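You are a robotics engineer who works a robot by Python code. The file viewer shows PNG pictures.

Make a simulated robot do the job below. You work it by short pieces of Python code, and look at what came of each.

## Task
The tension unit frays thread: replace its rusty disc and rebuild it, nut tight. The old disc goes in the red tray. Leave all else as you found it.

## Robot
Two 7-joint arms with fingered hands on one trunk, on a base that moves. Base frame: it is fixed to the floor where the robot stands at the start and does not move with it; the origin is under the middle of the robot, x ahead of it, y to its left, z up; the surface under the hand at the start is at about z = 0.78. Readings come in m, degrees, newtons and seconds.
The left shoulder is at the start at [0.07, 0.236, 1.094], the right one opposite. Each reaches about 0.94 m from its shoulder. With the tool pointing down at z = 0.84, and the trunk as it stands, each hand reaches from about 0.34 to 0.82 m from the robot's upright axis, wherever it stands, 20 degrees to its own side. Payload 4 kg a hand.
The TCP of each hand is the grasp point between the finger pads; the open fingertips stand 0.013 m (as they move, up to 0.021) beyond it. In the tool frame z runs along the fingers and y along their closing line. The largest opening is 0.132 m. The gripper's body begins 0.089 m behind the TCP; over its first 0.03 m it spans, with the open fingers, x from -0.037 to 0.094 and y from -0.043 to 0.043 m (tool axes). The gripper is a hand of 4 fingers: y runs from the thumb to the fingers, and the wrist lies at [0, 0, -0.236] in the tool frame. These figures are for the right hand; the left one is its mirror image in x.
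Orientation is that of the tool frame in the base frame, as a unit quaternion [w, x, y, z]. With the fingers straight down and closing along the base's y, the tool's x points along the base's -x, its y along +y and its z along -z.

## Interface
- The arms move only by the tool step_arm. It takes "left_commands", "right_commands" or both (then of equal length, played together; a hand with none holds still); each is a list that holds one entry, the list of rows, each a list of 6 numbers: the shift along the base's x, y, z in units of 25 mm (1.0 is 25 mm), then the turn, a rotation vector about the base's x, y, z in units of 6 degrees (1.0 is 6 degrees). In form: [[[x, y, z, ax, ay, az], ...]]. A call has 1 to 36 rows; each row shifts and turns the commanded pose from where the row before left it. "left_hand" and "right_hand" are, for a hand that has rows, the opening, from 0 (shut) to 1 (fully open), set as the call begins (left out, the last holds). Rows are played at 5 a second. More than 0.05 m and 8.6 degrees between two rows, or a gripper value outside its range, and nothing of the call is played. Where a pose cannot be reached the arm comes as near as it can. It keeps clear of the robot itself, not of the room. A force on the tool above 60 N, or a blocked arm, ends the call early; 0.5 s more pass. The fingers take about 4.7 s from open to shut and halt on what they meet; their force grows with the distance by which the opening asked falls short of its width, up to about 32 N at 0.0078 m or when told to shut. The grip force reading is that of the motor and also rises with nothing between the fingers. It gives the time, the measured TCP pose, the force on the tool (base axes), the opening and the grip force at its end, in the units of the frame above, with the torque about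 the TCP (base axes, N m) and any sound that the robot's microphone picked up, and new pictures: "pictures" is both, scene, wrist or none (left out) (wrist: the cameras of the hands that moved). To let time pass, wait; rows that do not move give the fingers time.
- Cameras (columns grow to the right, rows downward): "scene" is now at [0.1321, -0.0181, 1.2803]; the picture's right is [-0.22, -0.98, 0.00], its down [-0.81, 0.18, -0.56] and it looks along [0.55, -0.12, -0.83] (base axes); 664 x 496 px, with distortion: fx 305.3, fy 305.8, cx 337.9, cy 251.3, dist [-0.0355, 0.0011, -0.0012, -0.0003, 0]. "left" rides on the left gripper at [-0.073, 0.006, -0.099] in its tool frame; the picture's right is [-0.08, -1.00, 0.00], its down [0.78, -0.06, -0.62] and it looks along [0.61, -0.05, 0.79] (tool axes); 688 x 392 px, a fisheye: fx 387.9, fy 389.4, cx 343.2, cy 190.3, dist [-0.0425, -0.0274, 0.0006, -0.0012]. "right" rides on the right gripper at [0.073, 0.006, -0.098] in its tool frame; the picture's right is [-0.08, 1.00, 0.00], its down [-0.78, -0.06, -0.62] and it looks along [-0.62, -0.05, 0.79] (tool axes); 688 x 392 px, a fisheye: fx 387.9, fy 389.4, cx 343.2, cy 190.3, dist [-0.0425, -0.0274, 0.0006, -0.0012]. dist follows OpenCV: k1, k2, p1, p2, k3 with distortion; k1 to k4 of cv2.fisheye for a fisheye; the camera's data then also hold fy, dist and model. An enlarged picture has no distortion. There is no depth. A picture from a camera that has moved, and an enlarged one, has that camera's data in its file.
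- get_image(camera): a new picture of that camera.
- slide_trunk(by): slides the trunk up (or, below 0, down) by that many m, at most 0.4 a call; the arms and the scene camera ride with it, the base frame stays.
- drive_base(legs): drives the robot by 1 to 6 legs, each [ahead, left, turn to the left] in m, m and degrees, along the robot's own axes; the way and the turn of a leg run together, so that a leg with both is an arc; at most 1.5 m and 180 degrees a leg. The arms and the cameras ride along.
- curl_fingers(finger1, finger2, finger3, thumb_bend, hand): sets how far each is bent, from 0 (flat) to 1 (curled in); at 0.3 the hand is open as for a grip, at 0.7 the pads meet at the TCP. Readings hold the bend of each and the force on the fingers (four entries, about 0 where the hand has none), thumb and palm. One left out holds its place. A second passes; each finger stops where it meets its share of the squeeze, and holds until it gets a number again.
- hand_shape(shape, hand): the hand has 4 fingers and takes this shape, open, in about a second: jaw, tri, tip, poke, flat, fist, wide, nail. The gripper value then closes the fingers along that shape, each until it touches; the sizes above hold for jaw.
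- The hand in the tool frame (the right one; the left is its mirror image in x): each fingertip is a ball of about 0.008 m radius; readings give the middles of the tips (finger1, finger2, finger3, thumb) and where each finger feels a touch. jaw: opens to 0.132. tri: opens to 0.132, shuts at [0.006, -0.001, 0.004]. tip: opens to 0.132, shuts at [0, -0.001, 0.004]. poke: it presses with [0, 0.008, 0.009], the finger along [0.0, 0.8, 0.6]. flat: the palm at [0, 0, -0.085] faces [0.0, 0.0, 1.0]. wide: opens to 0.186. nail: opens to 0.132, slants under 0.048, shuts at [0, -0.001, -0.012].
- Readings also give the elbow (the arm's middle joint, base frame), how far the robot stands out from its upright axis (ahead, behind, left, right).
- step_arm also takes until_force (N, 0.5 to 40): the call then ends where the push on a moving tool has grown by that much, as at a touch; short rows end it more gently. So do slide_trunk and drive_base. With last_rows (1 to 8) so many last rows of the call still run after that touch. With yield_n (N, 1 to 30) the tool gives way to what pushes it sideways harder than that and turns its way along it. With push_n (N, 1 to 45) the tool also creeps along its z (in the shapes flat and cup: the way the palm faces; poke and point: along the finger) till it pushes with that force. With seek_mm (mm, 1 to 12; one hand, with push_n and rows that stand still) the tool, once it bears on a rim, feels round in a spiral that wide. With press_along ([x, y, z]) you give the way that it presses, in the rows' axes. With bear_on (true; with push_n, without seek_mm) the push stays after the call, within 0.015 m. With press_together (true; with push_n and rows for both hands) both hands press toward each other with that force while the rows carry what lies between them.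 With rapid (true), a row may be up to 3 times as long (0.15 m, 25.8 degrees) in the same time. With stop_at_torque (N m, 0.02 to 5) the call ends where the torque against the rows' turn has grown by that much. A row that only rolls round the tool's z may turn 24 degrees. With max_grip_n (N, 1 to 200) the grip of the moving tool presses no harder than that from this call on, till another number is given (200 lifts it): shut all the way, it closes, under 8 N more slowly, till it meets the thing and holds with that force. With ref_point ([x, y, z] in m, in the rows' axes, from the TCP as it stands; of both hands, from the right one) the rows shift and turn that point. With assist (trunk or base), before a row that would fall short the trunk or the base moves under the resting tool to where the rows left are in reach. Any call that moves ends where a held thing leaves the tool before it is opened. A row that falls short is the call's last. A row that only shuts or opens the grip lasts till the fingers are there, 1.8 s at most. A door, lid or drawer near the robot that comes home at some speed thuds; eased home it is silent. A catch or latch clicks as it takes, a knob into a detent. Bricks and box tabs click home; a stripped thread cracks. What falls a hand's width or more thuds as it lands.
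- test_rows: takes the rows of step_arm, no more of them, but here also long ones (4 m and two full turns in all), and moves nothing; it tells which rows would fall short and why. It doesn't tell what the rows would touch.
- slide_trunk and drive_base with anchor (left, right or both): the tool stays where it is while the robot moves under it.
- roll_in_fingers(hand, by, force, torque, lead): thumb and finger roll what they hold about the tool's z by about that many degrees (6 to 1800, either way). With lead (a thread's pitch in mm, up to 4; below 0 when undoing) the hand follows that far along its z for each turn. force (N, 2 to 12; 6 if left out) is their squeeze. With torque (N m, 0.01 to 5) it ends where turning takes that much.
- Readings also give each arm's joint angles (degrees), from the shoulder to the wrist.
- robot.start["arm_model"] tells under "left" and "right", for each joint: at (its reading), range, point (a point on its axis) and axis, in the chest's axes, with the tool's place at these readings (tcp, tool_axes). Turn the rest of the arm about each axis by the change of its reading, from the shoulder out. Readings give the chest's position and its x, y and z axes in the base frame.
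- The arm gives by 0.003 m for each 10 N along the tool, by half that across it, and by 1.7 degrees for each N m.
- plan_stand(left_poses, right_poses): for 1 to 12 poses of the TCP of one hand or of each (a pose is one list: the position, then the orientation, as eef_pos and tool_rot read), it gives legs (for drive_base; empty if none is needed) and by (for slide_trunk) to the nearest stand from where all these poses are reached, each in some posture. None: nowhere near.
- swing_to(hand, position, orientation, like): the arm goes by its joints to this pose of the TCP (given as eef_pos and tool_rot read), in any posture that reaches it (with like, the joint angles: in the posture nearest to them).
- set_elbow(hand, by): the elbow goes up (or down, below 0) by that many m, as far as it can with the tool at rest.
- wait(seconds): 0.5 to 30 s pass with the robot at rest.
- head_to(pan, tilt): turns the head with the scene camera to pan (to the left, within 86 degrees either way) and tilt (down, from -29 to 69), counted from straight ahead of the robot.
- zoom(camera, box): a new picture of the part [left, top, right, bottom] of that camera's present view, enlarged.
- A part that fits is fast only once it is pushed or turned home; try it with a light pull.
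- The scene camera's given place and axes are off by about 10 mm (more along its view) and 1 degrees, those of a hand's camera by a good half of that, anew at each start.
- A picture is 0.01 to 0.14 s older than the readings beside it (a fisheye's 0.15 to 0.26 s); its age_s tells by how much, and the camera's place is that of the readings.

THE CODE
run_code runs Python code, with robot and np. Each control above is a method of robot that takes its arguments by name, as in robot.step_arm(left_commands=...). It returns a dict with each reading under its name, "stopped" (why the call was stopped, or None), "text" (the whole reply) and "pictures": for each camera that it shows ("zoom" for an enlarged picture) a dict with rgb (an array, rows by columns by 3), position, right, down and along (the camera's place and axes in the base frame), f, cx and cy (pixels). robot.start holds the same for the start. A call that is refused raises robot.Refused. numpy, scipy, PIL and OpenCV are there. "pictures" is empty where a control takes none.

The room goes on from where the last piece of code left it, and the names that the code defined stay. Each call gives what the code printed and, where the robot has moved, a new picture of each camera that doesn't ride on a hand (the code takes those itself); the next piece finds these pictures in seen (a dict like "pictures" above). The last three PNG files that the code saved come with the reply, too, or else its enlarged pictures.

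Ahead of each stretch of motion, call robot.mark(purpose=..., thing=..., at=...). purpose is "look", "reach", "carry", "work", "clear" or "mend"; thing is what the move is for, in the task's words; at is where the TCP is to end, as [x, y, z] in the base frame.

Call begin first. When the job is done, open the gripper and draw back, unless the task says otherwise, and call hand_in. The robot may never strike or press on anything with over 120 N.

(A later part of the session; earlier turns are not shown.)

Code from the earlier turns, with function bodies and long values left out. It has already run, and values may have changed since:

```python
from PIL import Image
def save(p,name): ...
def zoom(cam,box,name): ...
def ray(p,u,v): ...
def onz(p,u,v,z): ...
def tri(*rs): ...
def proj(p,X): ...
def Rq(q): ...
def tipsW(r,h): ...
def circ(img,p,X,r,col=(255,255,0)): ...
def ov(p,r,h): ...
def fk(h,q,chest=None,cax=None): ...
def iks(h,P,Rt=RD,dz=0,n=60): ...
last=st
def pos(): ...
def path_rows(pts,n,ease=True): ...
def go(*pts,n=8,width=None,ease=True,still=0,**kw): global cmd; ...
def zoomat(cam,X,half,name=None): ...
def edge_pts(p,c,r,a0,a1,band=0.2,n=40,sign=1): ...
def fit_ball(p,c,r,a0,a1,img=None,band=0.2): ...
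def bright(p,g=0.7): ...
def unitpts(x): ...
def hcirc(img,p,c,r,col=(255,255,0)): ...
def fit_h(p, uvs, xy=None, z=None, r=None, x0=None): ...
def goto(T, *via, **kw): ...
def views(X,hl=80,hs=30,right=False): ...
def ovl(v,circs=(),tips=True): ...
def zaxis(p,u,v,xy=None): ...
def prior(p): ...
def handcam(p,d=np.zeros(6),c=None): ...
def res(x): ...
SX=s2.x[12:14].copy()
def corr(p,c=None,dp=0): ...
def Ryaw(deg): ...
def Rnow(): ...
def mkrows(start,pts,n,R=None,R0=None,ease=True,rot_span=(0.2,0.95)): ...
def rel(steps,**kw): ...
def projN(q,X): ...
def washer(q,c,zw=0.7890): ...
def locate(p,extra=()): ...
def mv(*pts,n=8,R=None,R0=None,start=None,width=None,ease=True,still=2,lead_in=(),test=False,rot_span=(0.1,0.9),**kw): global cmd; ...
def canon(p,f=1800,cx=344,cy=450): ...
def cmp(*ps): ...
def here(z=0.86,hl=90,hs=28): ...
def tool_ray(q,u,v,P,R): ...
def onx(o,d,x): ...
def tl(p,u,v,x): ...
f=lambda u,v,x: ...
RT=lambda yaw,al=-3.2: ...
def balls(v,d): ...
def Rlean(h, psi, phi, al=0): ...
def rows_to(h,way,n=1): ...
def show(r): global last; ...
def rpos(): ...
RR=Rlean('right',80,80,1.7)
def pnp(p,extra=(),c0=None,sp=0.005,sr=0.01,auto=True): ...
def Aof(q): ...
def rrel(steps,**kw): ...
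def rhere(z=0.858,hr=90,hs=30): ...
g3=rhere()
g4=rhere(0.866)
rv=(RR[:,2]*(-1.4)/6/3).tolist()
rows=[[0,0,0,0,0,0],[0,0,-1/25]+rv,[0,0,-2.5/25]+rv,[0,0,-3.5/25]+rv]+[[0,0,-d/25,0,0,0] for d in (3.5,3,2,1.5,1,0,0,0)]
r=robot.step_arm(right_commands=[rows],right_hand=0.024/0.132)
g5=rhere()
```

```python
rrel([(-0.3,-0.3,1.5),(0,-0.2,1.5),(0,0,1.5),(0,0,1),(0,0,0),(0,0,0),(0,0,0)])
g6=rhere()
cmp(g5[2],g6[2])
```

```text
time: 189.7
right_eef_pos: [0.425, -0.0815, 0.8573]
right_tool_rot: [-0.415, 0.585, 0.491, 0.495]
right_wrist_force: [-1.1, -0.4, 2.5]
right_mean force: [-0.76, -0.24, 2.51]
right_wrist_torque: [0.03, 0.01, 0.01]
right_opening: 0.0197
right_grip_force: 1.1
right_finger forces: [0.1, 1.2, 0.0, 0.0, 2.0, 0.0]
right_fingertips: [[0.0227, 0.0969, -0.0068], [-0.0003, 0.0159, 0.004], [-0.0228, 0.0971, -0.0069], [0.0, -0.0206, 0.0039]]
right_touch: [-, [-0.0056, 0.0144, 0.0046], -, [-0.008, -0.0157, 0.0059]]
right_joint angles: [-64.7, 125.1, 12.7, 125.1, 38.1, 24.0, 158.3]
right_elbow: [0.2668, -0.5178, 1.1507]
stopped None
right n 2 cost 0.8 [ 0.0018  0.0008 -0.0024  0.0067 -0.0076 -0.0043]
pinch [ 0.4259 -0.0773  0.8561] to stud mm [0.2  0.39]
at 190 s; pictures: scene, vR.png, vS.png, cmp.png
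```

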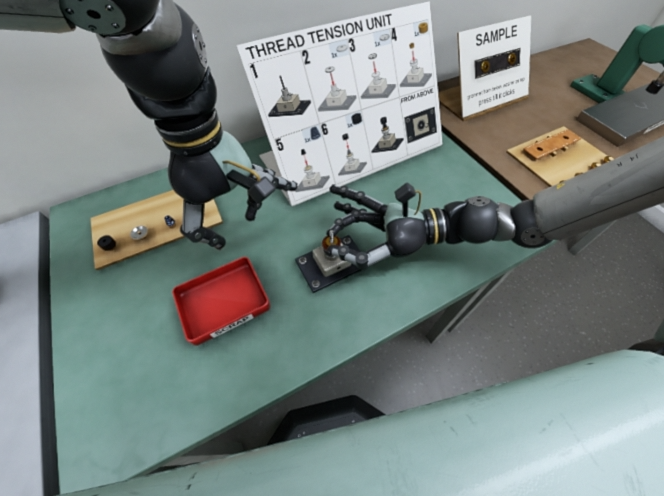

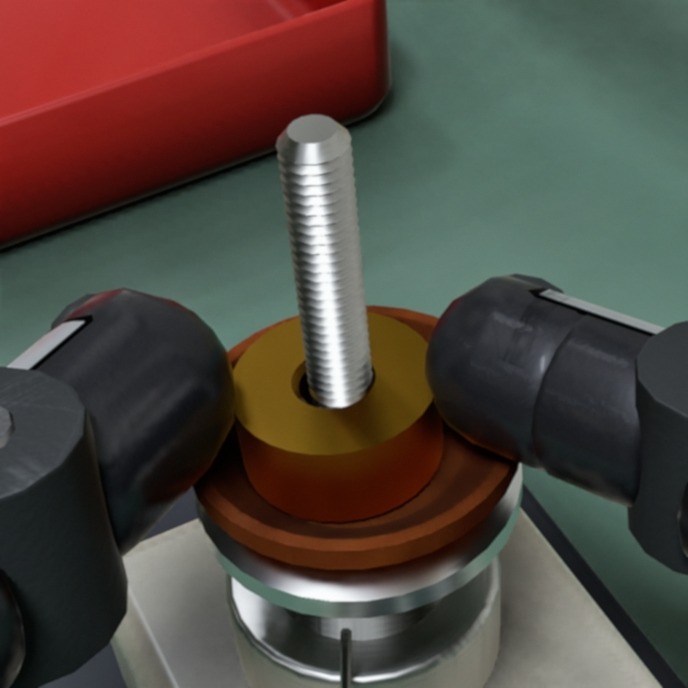

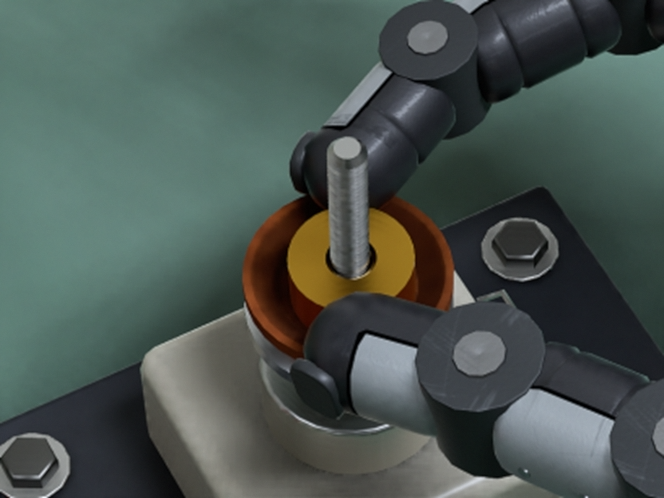

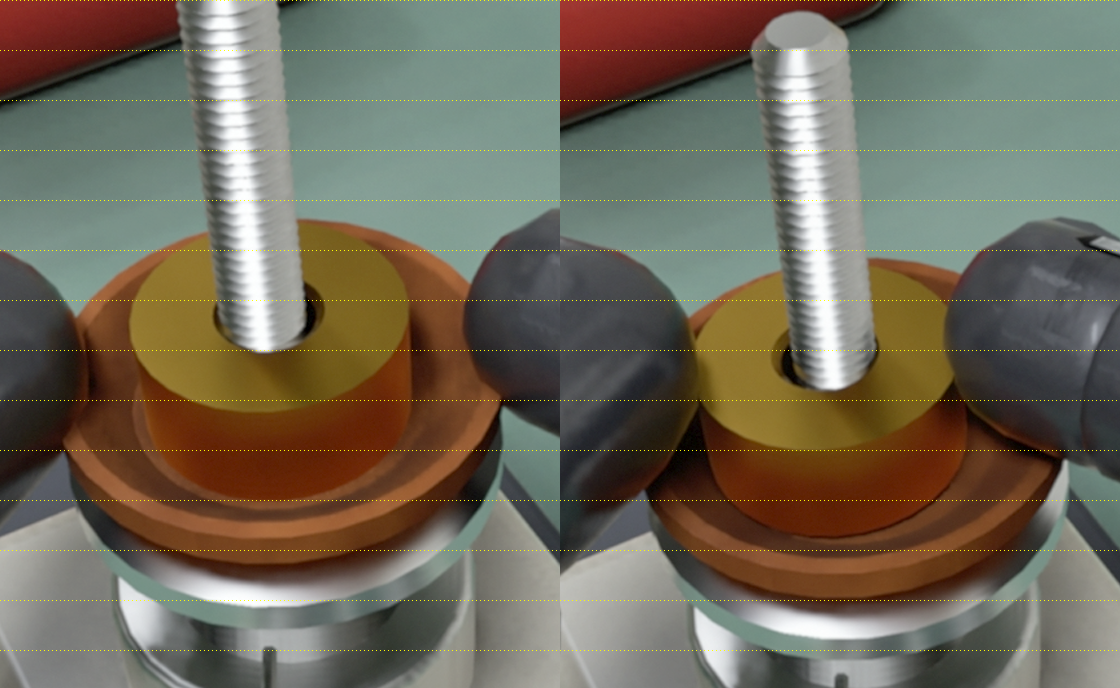

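```python
rrel([(0,0,0),(0,0,0),(0,0,0),(0.1,0.1,-1.2),(0,0,-1.2),(0,0,-1.2),(0,0,-1.0),(0,0,-0.9),(0,0,0),(0,0,0),(0,0,0)],width=0,max_grip_n=5)
g7=rhere()
cmp(g3[2],g7[2])
```

```text
time: 192.1
right_eef_pos: [0.4261, -0.082, 0.8555]
right_tool_rot: [-0.416, 0.582, 0.49, 0.498]
right_wrist_force: [-0.4, -0.1, 11.6]
right_mean force: [-0.68, -0.04, 12.84]
right_wrist_torque: [0.11, 0.06, -0.02]
right_opening: 0.0181
right_grip_force: 5.4
right_finger forces: [0.0, 6.7, 0.1, 0.1, 9.2, 0.0]
right_fingertips: [[0.0231, 0.0824, 0.0017], [-0.0001, 0.0141, 0.0044], [-0.0231, 0.0834, 0.0014], [-0.0006, -0.0178, 0.0023]]
right_touch: [-, [-0.003, 0.0121, 0.0054], -, [-0.0061, -0.0149, 0.0037]]
right_joint angles: [-65.5, 125.1, 13.0, 124.7, 38.7, 24.2, 158.2]
right_elbow: [0.2714, -0.5161, 1.1492]
stopped None
right n 2 cost 1.0 [ 0.0019  0.0007 -0.0021  0.0069 -0.0076 -0.0044]
pinch [ 0.4259 -0.0774  0.8557] to stud mm [0.21 0.55]
at 192 s; pictures: scene, vR.png, vS.png, cmp.png
```

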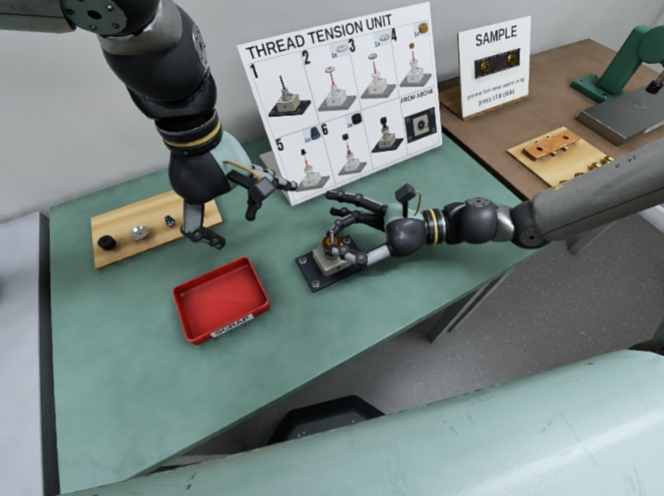

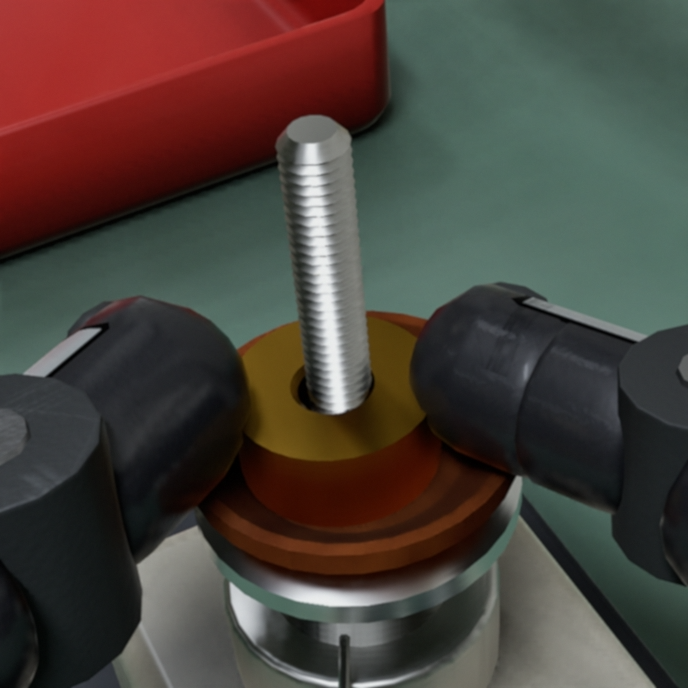

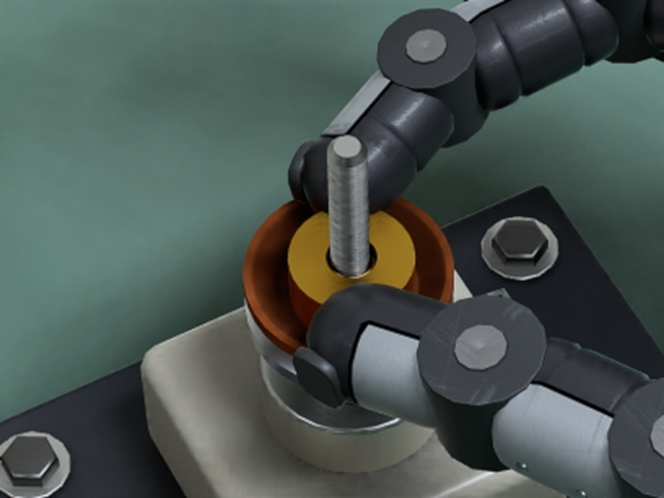

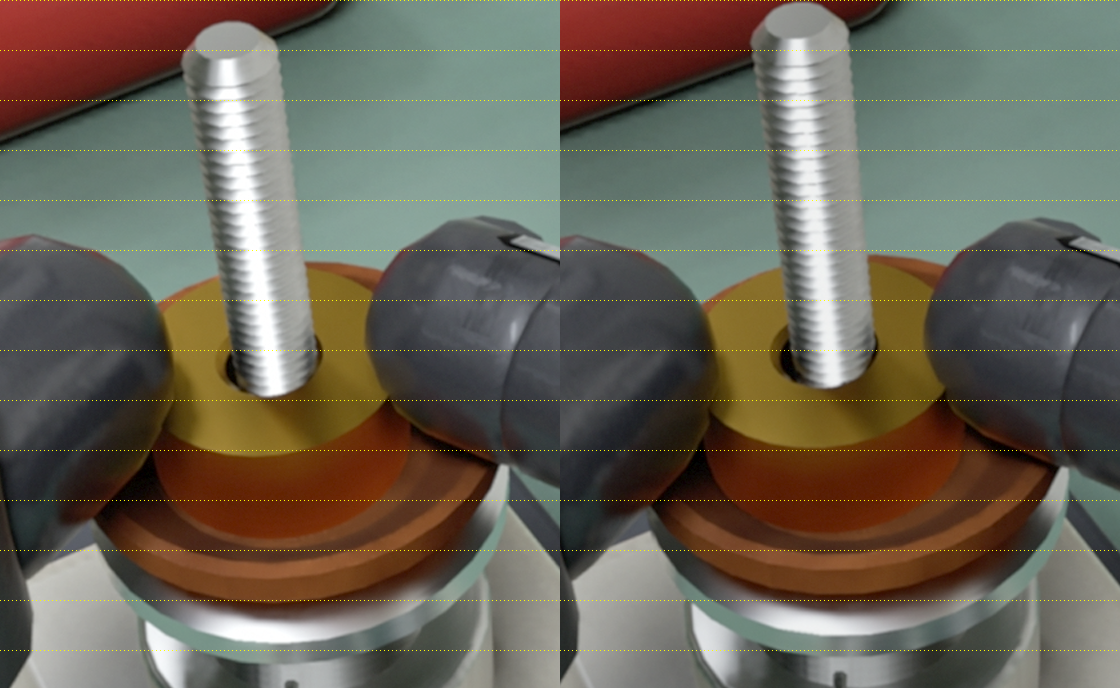

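```python
rrel([(0.2,0,-1),(0.2,0,-1),(0,0,-1),(0,0,0),(0,0,0),(0,0,0)],width=0,max_grip_n=10)
g8=rhere()
rrel([(0,0,1.5),(0,0,1.5),(0,0,1.5),(0,0,1),(0,0,1),(0,0,1),(0,0,0.7),(0,0,0),(0,0,0),(0,0,0)])
g9=rhere()
cmp(g7[2],g8[2],g9[2])
```

```text
time: 193.3
right_eef_pos: [0.426, -0.0813, 0.8552]
right_tool_rot: [-0.417, 0.581, 0.488, 0.5]
right_wrist_force: [-2.0, -4.3, 20.3]
right_mean force: [-1.55, -3.97, 20.3]
right_wrist_torque: [0.12, 0.14, -0.01]
right_opening: 0.0172
right_grip_force: 9.2
right_finger forces: [0.0, 12.6, 0.1, 0.0, 19.2, 0.0]
right_fingertips: [[0.0233, 0.0781, 0.0032], [-0.0001, 0.0141, 0.0044], [-0.0232, 0.0791, 0.0034], [0.0, -0.017, 0.0027]]
right_touch: [-, [-0.0013, 0.0106, 0.0044], -, [-0.0043, -0.014, 0.0048]]
right_joint angles: [-65.5, 127.5, 11.2, 124.3, 41.9, 23.8, 159.0]
right_elbow: [0.2796, -0.509, 1.1557]
stopped None
right n 1 cost 2.1 [ 0.0013  0.0016 -0.0033  0.0057 -0.008  -0.0043]
pinch [ 0.426  -0.0757  0.8534] to stud mm [ 0.14 -1.16]
time: 195.4
right_eef_pos: [0.426, -0.0816, 0.8552]
right_tool_rot: [-0.415, 0.585, 0.491, 0.495]
right_wrist_force: [-1.4, -0.4, 3.0]
right_mean force: [-1.03, -0.33, 2.31]
right_wrist_torque: [-0.02, 0.05, 0.0]
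right_opening: 0.016
right_grip_force: 9.9
right_finger forces: [0.0, 7.5, 0.1, 0.1, 9.2, 0.0]
right_fingertips: [[0.0233, 0.0781, 0.0032], [-0.0007, 0.0134, 0.0034], [-0.0232, 0.0791, 0.0034], [0.0, -0.017, 0.0027]]
right_touch: [-, [-0.0025, 0.0075, 0.0044], -, [-0.0032, -0.0116, 0.0039]]
right_joint angles: [-64.2, 127.1, 10.7, 125.0, 40.8, 23.5, 159.0]
right_elbow: [0.2759, -0.5096, 1.1598]
stopped None
right n 1 cost 5.2 [ 0.0002  0.001  -0.003   0.0064 -0.009  -0.0038]
pinch [ 0.4262 -0.0767  0.8562] to stud mm [-0.04 -0.17]
at 195 s; pictures: scene, vR.png, vS.png, cmp.png
```

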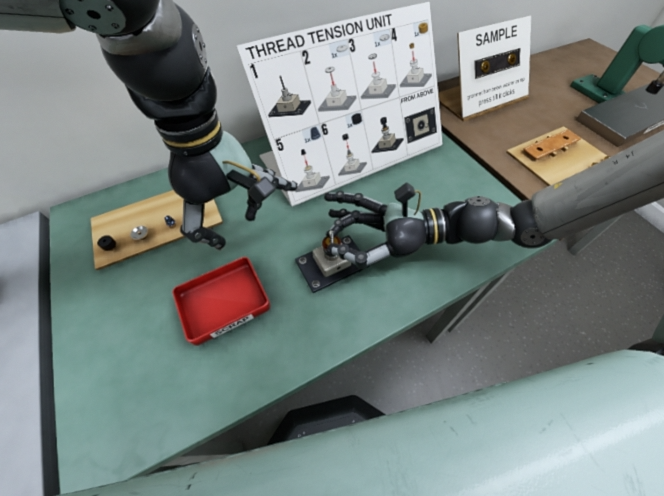

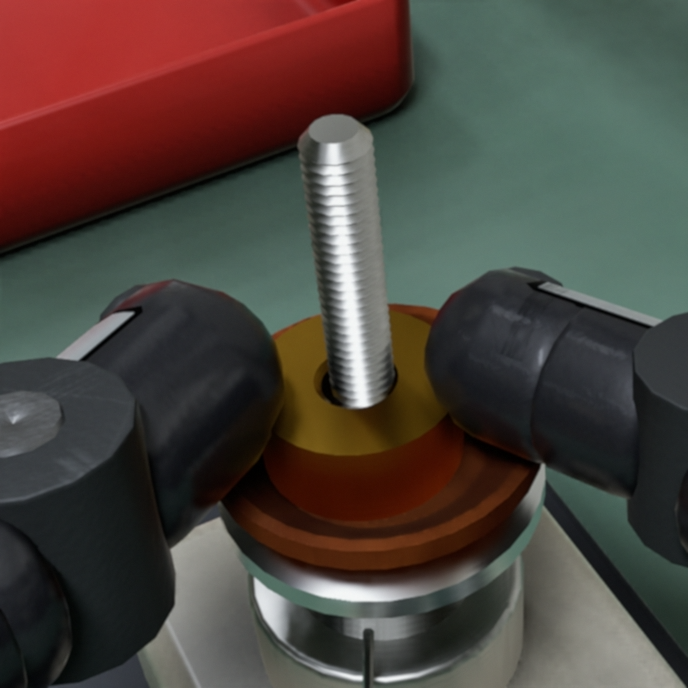

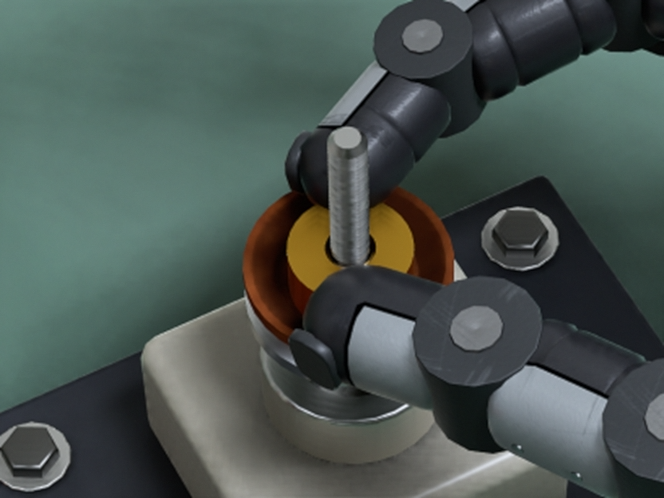

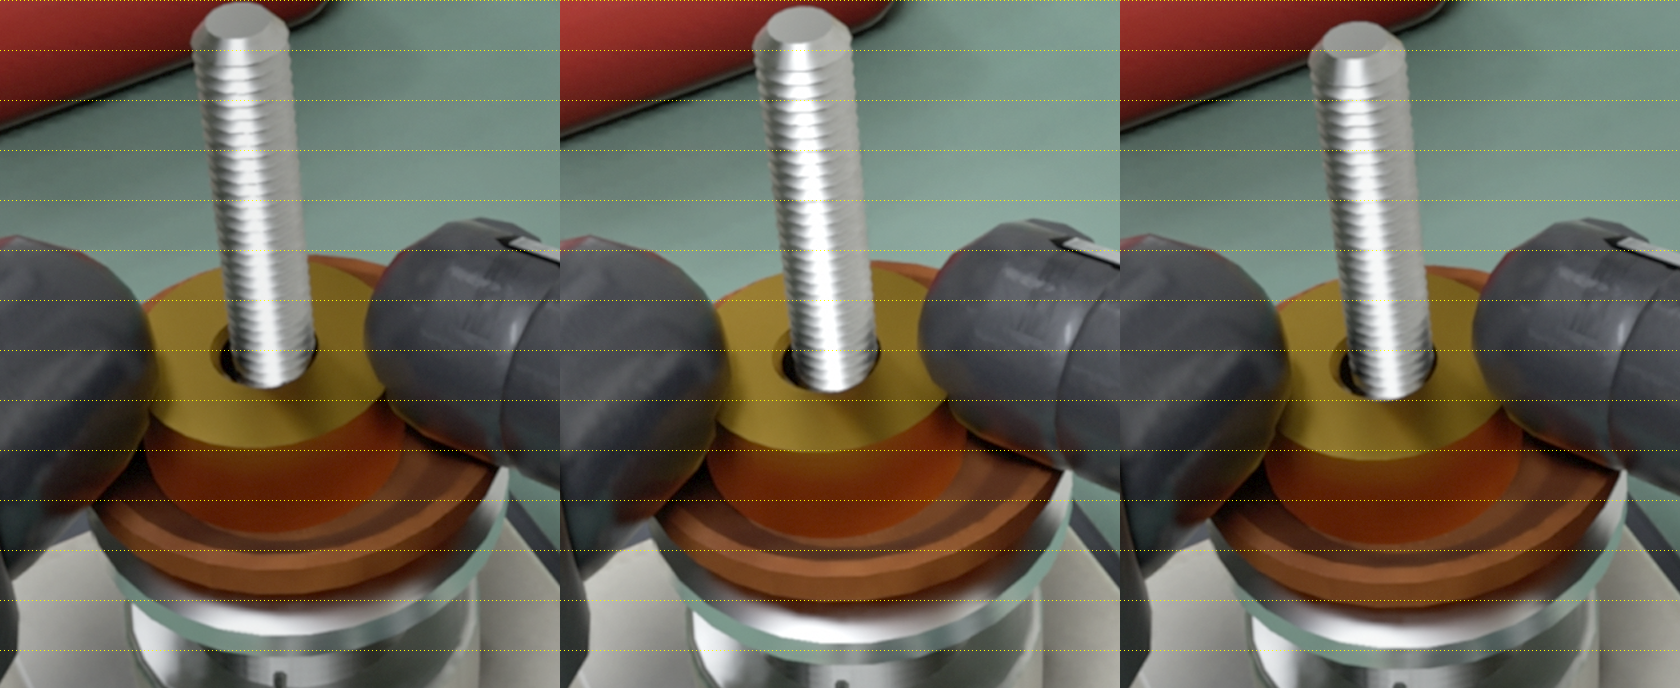

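```python
rrel([(-0.1,0,0.7),(0,0,0.8),(0,0,0),(0,0,0),(0,0,0)])
g10=rhere()
cmp(g9[2],g10[2])
```

```text
time: 196.5
right_eef_pos: [0.4242, -0.0811, 0.86]
right_tool_rot: [-0.416, 0.582, 0.492, 0.497]
right_wrist_force: [-1.4, 0.6, 6.7]
right_mean force: [-0.94, 0.76, 4.5]
right_wrist_torque: [0.0, -0.05, -0.03]
right_opening: 0.0142
right_grip_force: 10.2
right_finger forces: [0.1, 10.2, 0.0, 0.0, 7.0, 0.0]
right_fingertips: [[0.0226, 0.077, 0.0036], [-0.0003, 0.0093, 0.0036], [-0.0232, 0.0791, 0.0034], [-0.0007, -0.0149, 0.0018]]
right_touch: [-, [-0.0035, 0.0072, 0.0051], -, [-0.0024, -0.0083, 0.0022]]
right_joint angles: [-63.7, 127.0, 10.6, 125.3, 40.8, 23.5, 159.0]
right_elbow: [0.2747, -0.5093, 1.1605]
stopped None
right n 1 cost 1.0 [ 0.0016  0.0013 -0.0031  0.006  -0.0078 -0.0044]
pinch [ 0.4258 -0.076   0.8589] to stud mm [ 0.29 -0.93]
at 197 s; pictures: scene, vR.png, vS.png, cmp.png
```

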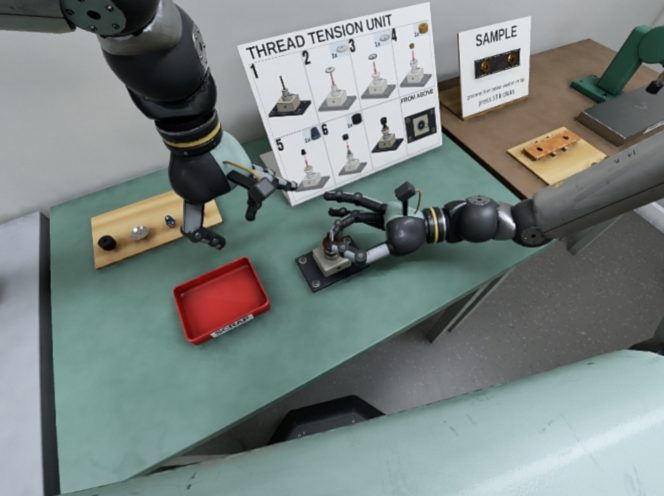

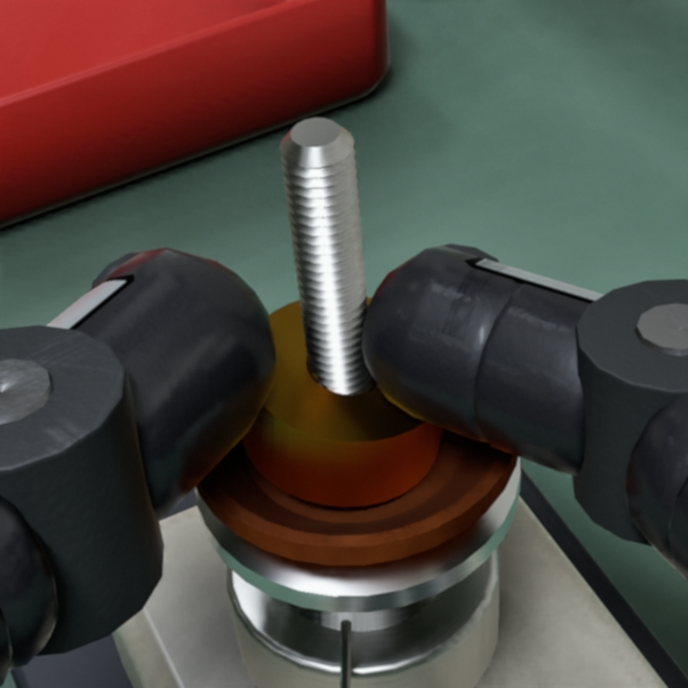

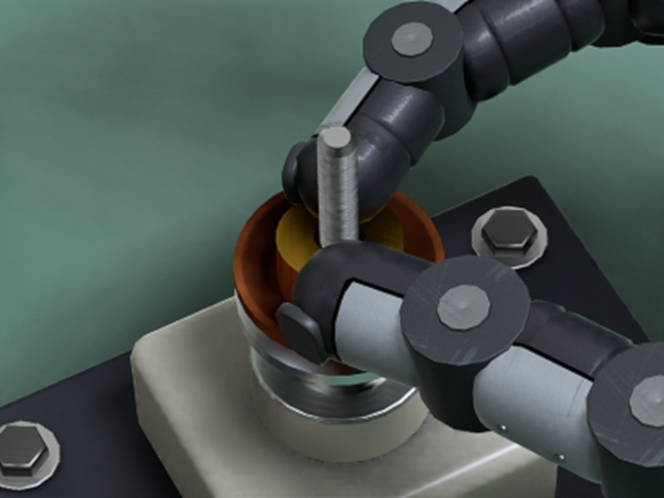

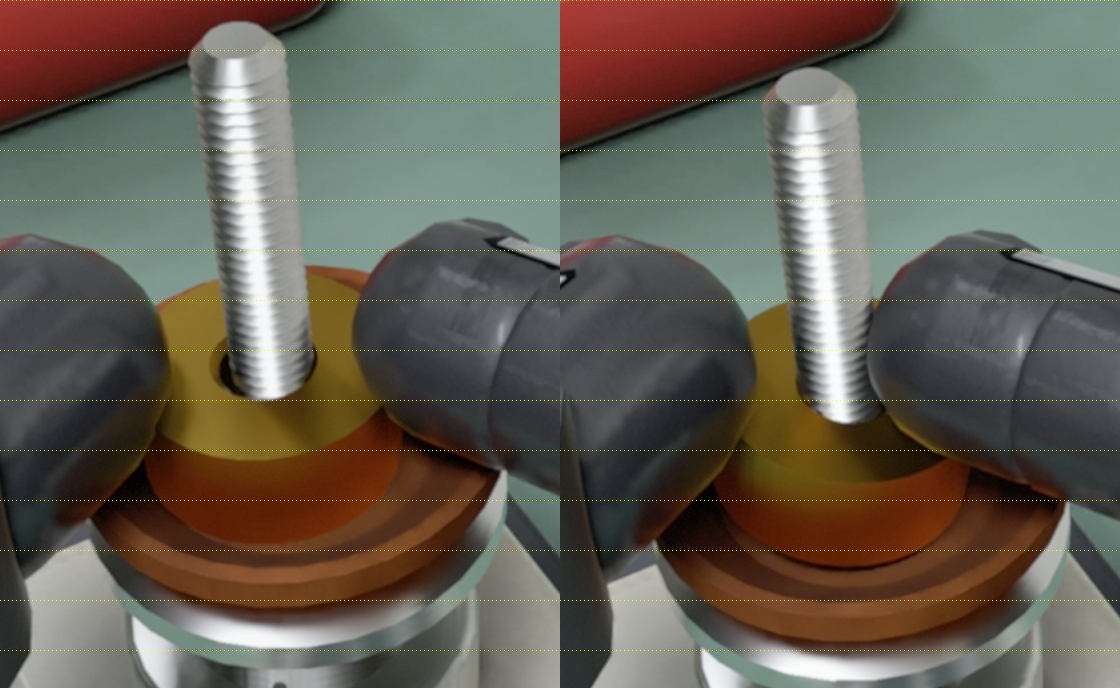

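```python
robot.mark(purpose='clear',thing='brass sleeve (right hand lets go)',at=[0.425,-0.082,0.866])
rrel([(0,0,1),(0,0,2),(0,0,3),(0,0,2),(0,0,0)],width=0.034)
SHOW='left'
robot.mark(purpose='mend',thing='brass sleeve (left hand, nail pinch)',at=[float(SX[0]),float(SX[1]),0.846])
show(robot.hand_shape(shape='nail',hand='left'))
rel([(0,0,0)]*3,width=0.026,max_grip_n=5)
T=tipsW(last,'left'); C=(T[1]+T[3])/2
nL=zoomat('left',C,150,'nL.png'); nS=zoomat('scene',C+[0.007,0.003,0.004],32); Image.fromarray(bright(nS,0.55)).save('nS.png')
pr=robot.get_image(camera='right')['pictures']['right']; print(proj(pr,C)); save(pr,'R.png')
```

```text
time: 198.0
right_eef_pos: [0.4252, -0.0823, 0.867]
right_tool_rot: [-0.415, 0.584, 0.491, 0.494]
right_wrist_force: [0.4, -1.2, -0.2]
right_wrist_torque: [0.0, -0.03, -0.02]
right_opening: 0.0333
right_grip_force: 0.1
right_finger forces: [0.0, 0.0, 0.1, 0.1, 0.1, 0.0]
right_fingertips: [[0.0227, 0.0982, -0.0083], [0.0001, 0.0235, 0.0051], [-0.0229, 0.0988, -0.0105], [0.0005, -0.0257, 0.0027]]
right_joint angles: [-61.9, 126.5, 10.0, 126.1, 39.8, 23.5, 159.5]
right_elbow: [0.2701, -0.5122, 1.1659]
stopped None
time: 198.9
left_eef_pos: [0.4315, 0.0657, 0.9293]
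left_tool_rot: [-0.001, 0.939, 0.343, 0.0]
left_wrist_force: [-0.8, 1.0, -0.9]
left_wrist_torque: [-0.01, -0.01, -0.05]
left_opening: 0.1318
left_grip_force: 0.1
left_finger forces: [0.1, 0.1, 0.0, 0.1, 0.0, 0.0]
left_fingertips: [[-0.0233, 0.1028, -0.0117], [0.0001, 0.0728, 0.006], [0.0225, 0.1021, -0.0114], [0.0003, -0.0726, 0.0052]]
left_joint angles: [129.8, 22.1, -108.6, 117.2, -70.4, 31.2, 134.7]
time: 202.4
left_eef_pos: [0.4315, 0.0656, 0.9293]
left_tool_rot: [-0.002, 0.939, 0.343, 0.0]
left_wrist_force: [-1.2, 0.3, 0.2]
left_mean force: [0.13, 0.06, 0.1]
left_wrist_torque: [-0.01, 0.01, 0.0]
left_opening: 0.026
left_grip_force: 0.0
left_finger forces: [0.1, 0.1, 0.1, 0.1, 0.0, 0.1]
left_fingertips: [[-0.0225, 0.1025, -0.012], [0.0001, 0.021, -0.0117], [0.0222, 0.1032, -0.0128], [-0.0002, -0.0229, -0.0128]]
left_joint angles: [129.8, 22.1, -108.7, 117.2, -70.4, 31.2, 134.7]
stopped None
[296.098  -97.7996]
at 202 s; pictures: scene, nL.png, nS.png, R.png
```

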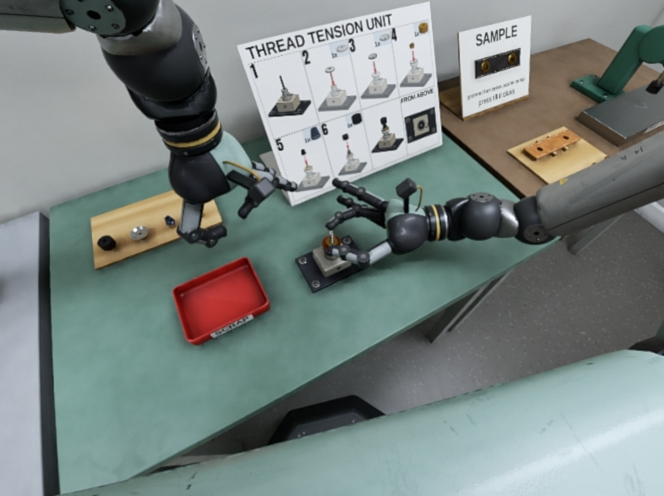

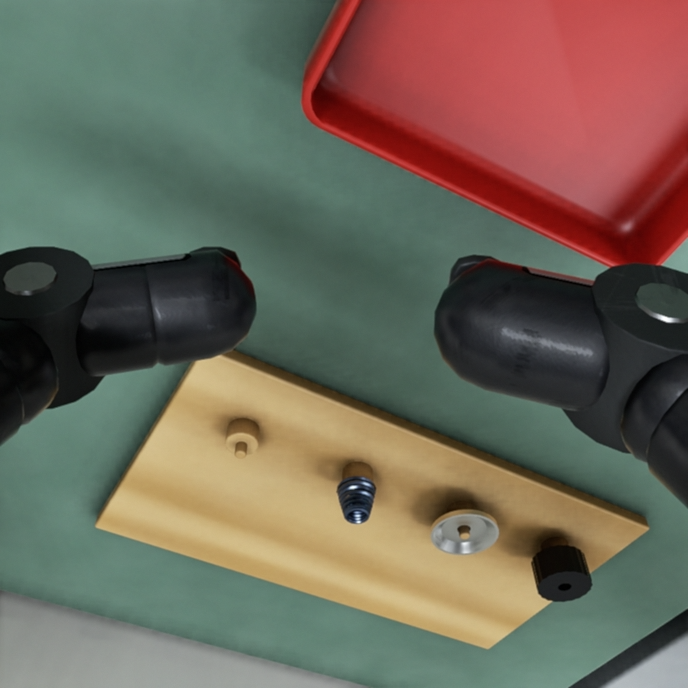

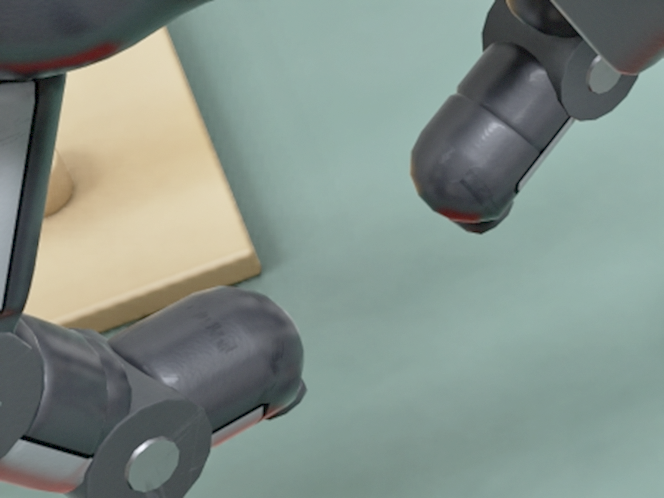

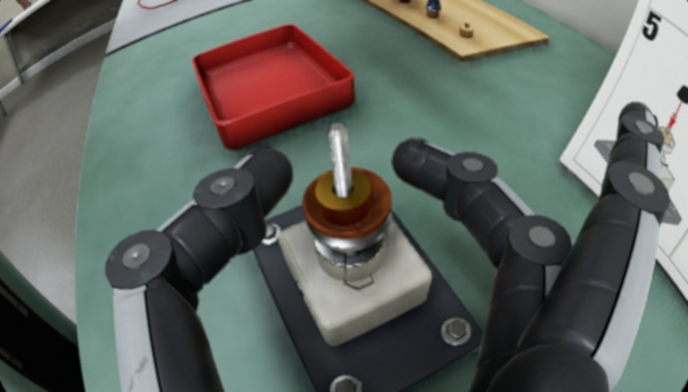

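```python
nL2=zoomat('left',C+[0,0,-0.003],85); im=bright(nL2,0.5); Image.fromarray(im[150:520]).resize((1376,740),Image.LANCZOS).save('nL.png')
print(tl(nL,31,277,-0.0079),tl(nL,668,302,-0.0107))
z=zoom('right',[190,0,400,5],'zR.png'); print(proj(z,C)); Image.fromarray(bright(z,0.55)).save('zR.png')
```

```text
[-0.0079  0.0418 -0.0178] [-0.0107 -0.042  -0.0193]
[ 337.6568 -109.4513]
at 202 s; pictures: nL.png, zR.png
```

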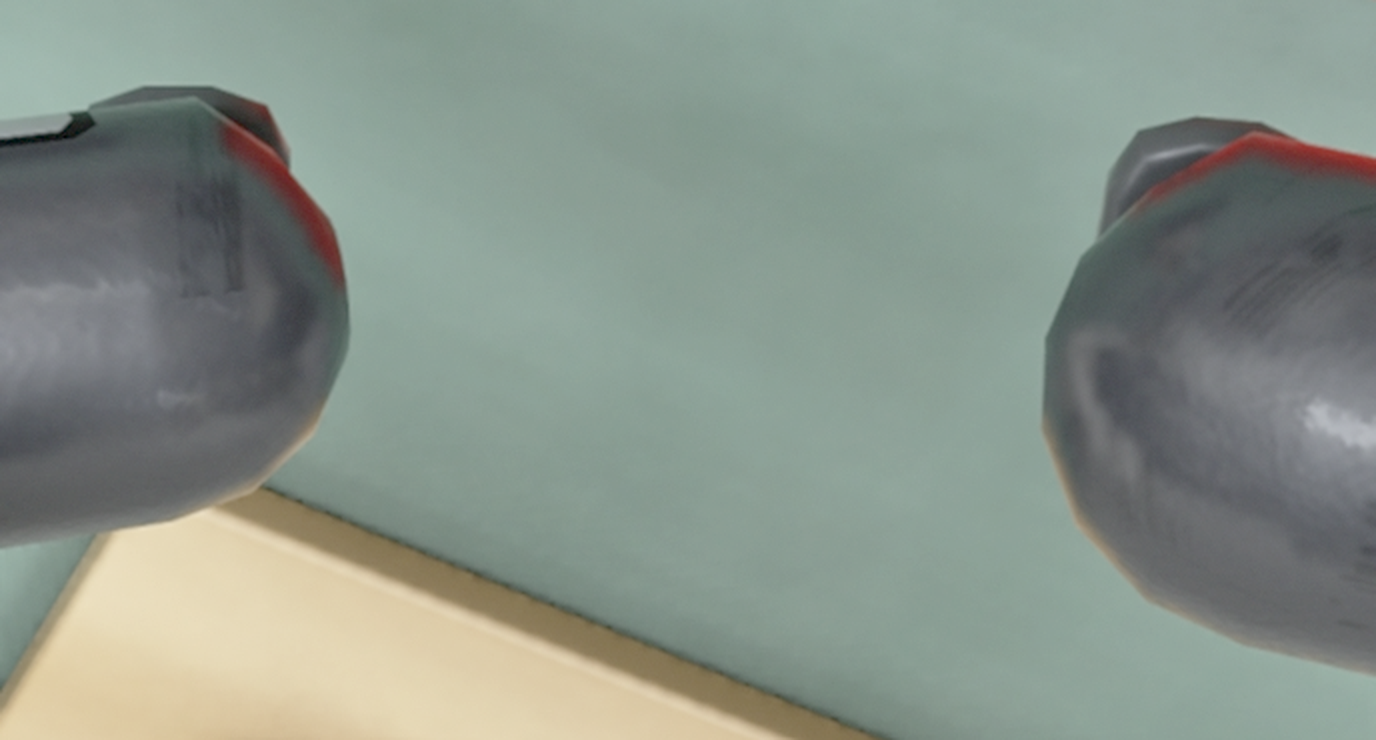

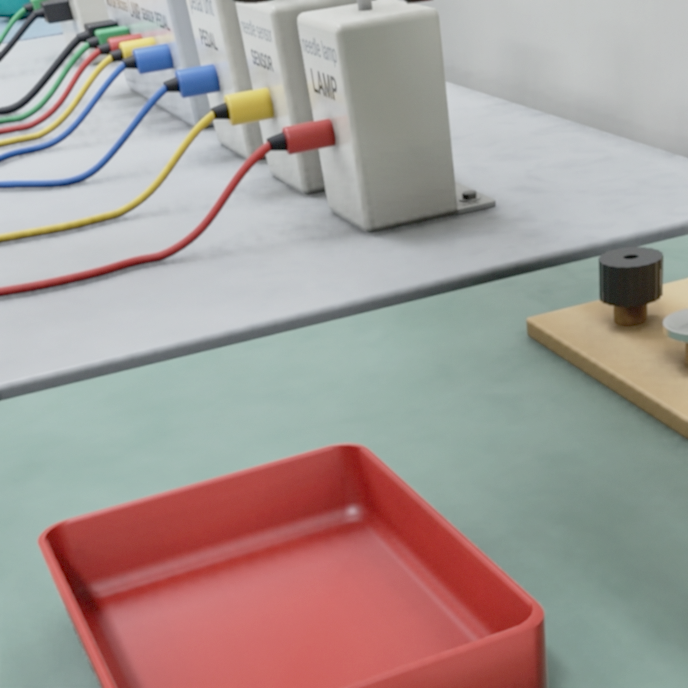

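```python
RR0=Rlean('right',80,80,0.3)
rr=mkrows(rpos(),[rpos()+[-0.008,-0.05,0.012],[0.41,-0.245,0.905]],10)
lr=[[0]*6]*3+mkrows(pos(),[np.r_[SX,0.925]+[0,-0.001,0],np.r_[SX,0.885]+[0,-0.001,0],np.r_[SX,0.854]+[0,-0.001,0]],15)+[[0]*6]*3
rr+=[[0]*6]*(len(lr)-len(rr))
t=robot.test_rows(left_commands=[lr],right_commands=[rr])['text']; assert 'every row is in reach' in t,t
r=robot.step_arm(left_commands=[lr],right_commands=[rr]); show(r); print(r['stopped'],rpos())
h23=here(0.858)
sv=zoomat('right',[*SX,0.858],55,'vR.png')
```

```text
time: 206.7
left_eef_pos: [0.4254, -0.0781, 0.8543]
left_tool_rot: [-0.002, 0.939, 0.343, 0.0]
left_wrist_force: [0.0, 0.1, -0.6]
left_mean force: [-0.09, 0.29, -0.15]
left_wrist_torque: [0.0, -0.03, 0.0]
left_opening: 0.0261
left_grip_force: 0.2
left_finger forces: [0.0, 0.1, 0.0, 0.0, 0.0, 0.1]
left_fingertips: [[-0.0226, 0.1033, -0.0112], [0.0001, 0.021, -0.0117], [0.0222, 0.1032, -0.0128], [-0.0002, -0.0229, -0.0128]]
left_joint angles: [119.6, -1.3, -108.3, 102.0, -65.1, 25.0, 144.2]
None [ 0.4109 -0.2451  0.9029]
n 3 cost 1.1 P [ 0.4258 -0.0781  0.8539] d [-0.0001  0.0002 -0.0001 -0.0001  0.      0.0012] z axis [-0.0006  0.0022 -1.    ]
stud in tool mm [ 1.   -0.68  0.  ] world [0.33 1.17]
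at 207 s; pictures: scene, vL.png, vS.png, vR.png
```

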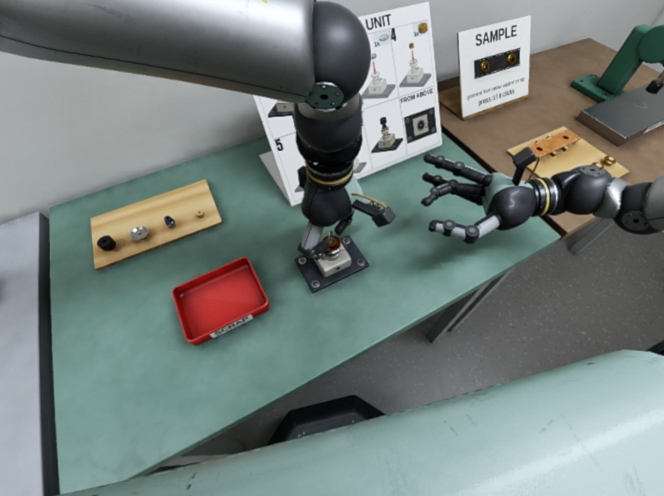

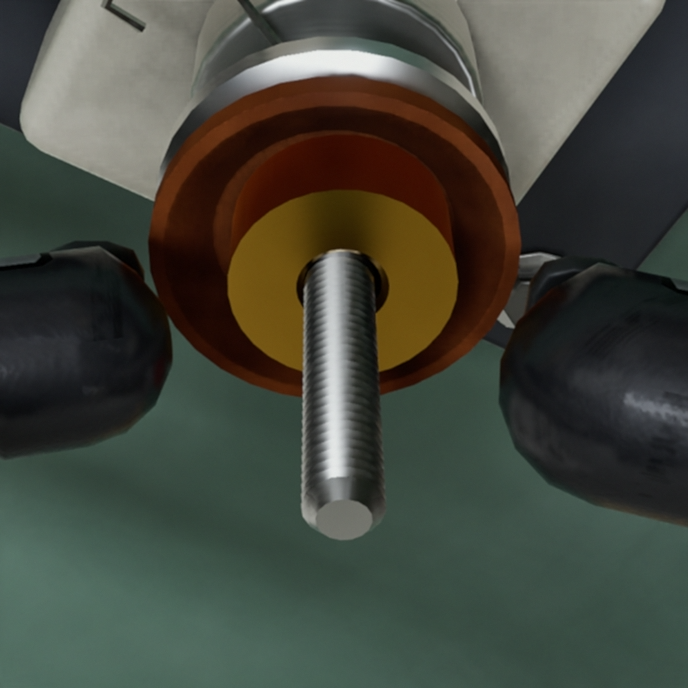

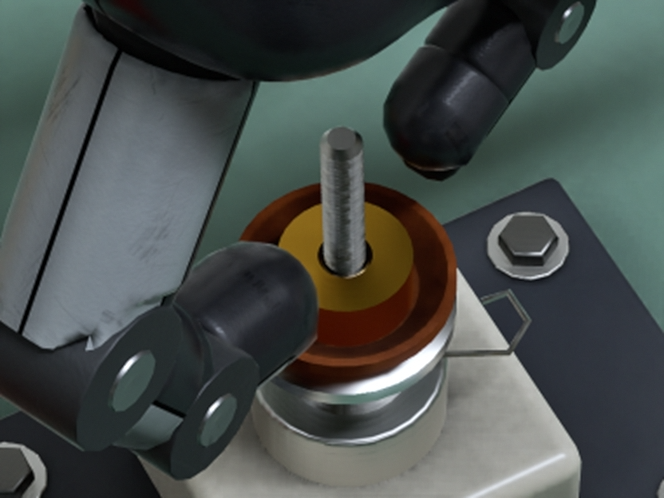

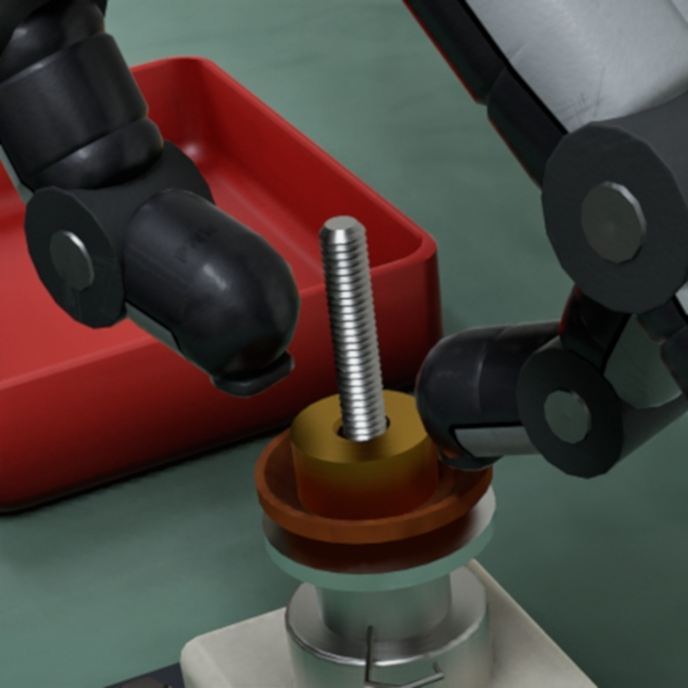

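```python
rel([(0.2,0.6,-1.5),(0.1,0.4,-2),(0,0,-2),(0,0,-1.5),(0,0,-1),(0,0,-0.8),(0,0,-0.8),(0,0,-0.8),(0,0,-0.8),(0,0,-0.8)],width=0.021,until_force=2.5)
w=zoomat('left',[*SX,0.835],190); d,q=locate(w); print((SX-q['P'][:2])*1000)
rel([(0,0,0)]*4,width=0,max_grip_n=12,push_n=3)
h24=here(0.858)
sv=zoomat('right',[*SX,0.858],55,'vR.png')
```

```text
time: 209.0
left_eef_pos: [0.4261, -0.0773, 0.845]
left_tool_rot: [-0.002, 0.939, 0.343, 0.0]
left_wrist_force: [0.5, 0.2, 0.3]
left_wrist_torque: [-0.03, -0.02, 0.0]
left_opening: 0.0208
left_grip_force: 0.1
left_finger forces: [0.0, 0.3, 0.0, 0.1, 0.2, 0.1]
left_fingertips: [[-0.023, 0.0948, -0.0065], [-0.0001, 0.0185, -0.0109], [0.0222, 0.1032, -0.0128], [-0.0006, -0.0197, -0.0125]]
left_joint angles: [118.7, -1.4, -108.8, 101.9, -64.9, 24.0, 144.1]
stopped in row 9 (left hand): the force on the tool changed by as much as was asked; the commanded pose now lies on the row's line, as far along as the tool got
stopped stopped in row 9 (left hand): the force on the tool changed by as much as was asked; the commanded pose now lies on the row's line, as far along as the tool got
n 3 cost 1.2 P [ 0.4268 -0.0772  0.8457] d [-0.0002  0.0001  0.0005 -0.0001  0.0001  0.001 ] z axis [-0.0004  0.0023 -1.    ]
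[-0.7042  0.2809]
time: 210.6
left_eef_pos: [0.4265, -0.077, 0.8445]
left_tool_rot: [-0.002, 0.939, 0.343, 0.0]
left_wrist_force: [-1.8, 0.1, 2.5]
left_mean force: [0.03, -0.24, 2.36]
left_wrist_torque: [-0.01, 0.03, 0.0]
left_opening: 0.014
left_grip_force: 5.0
left_finger forces: [0.0, 4.2, 0.0, 0.0, 4.5, 0.0]
left_fingertips: [[-0.0226, 0.0973, -0.0064], [0.0002, 0.0139, -0.0107], [0.0229, 0.0942, -0.0055], [0.0, -0.0168, -0.0133]]
left_touch: [-, [0.0004, 0.0074, -0.009], -, [0.0005, -0.0096, -0.0091]]
left_joint angles: [118.6, -1.4, -108.9, 101.8, -64.9, 24.0, 144.0]
stopped None
n 3 cost 1.3 P [ 0.4272 -0.0769  0.8452] d [-0.0001  0.0001  0.0005 -0.0001  0.0001  0.0011] z axis [-0.0005  0.0024 -1.    ]
stud in tool mm [-0.82 -0.77  0.  ] world [-1.13  0.06]
at 211 s; pictures: scene, vL.png, vS.png, vR.png
```

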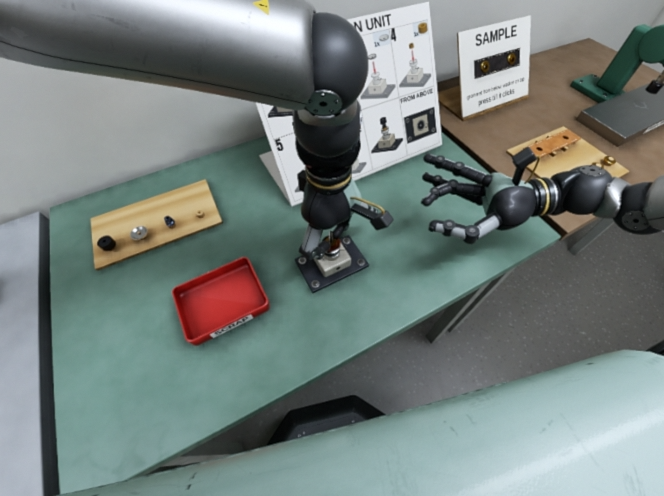

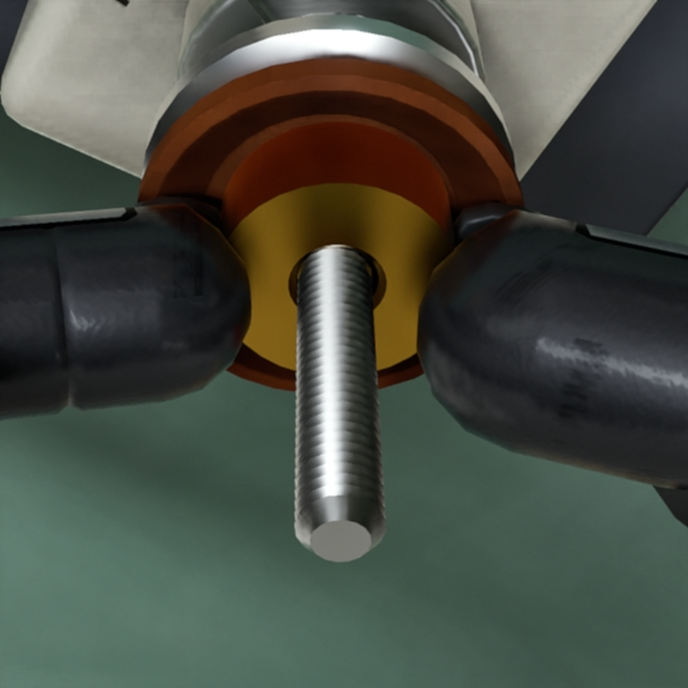

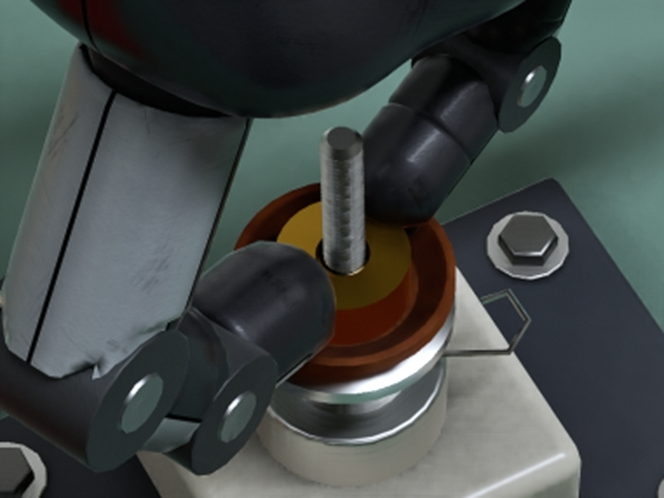

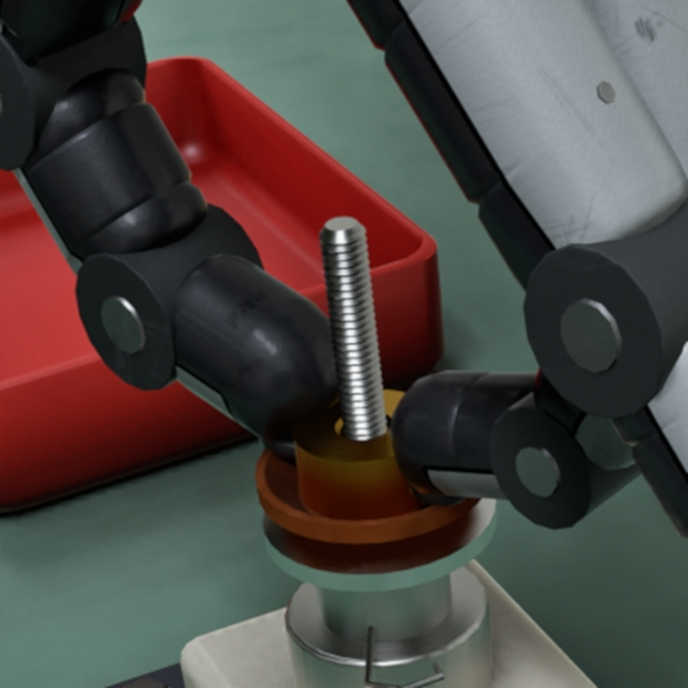

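```python
rel([(0,0,-0.5),(0,0,0),(0,0,0),(0,0,0)],width=0,max_grip_n=20)
h25=here(0.858)
cmp(h24[3][0],h25[3][0])
```

```text
time: 211.4
left_eef_pos: [0.4276, -0.0771, 0.845]
left_tool_rot: [-0.002, 0.939, 0.343, 0.0]
left_wrist_force: [-0.4, 1.4, 5.0]
left_mean force: [-0.33, 0.59, 4.17]
left_wrist_torque: [-0.01, 0.02, -0.02]
left_opening: 0.0141
left_grip_force: 5.0
left_finger forces: [0.0, 4.6, 0.0, 0.1, 6.4, 0.1]
left_fingertips: [[-0.0227, 0.0945, -0.0054], [0.0004, 0.0147, -0.0117], [0.0231, 0.0949, -0.0059], [0.0, -0.0168, -0.0133]]
left_touch: [-, [-0.0004, 0.0089, -0.0089], -, [0.0005, -0.0108, -0.0078]]
left_joint angles: [118.6, -1.5, -108.9, 101.7, -64.9, 23.9, 144.0]
stopped None
n 3 cost 1.0 P [ 0.4272 -0.0771  0.845 ] d [ 0.0001 -0.0002  0.0002 -0.0002 -0.      0.0011] z axis [-0.0011  0.002  -1.    ]
stud in tool mm [-0.66 -0.89  0.  ] world [-1.08  0.25]
at 211 s; pictures: scene, vL.png, vS.png, cmp.png
```

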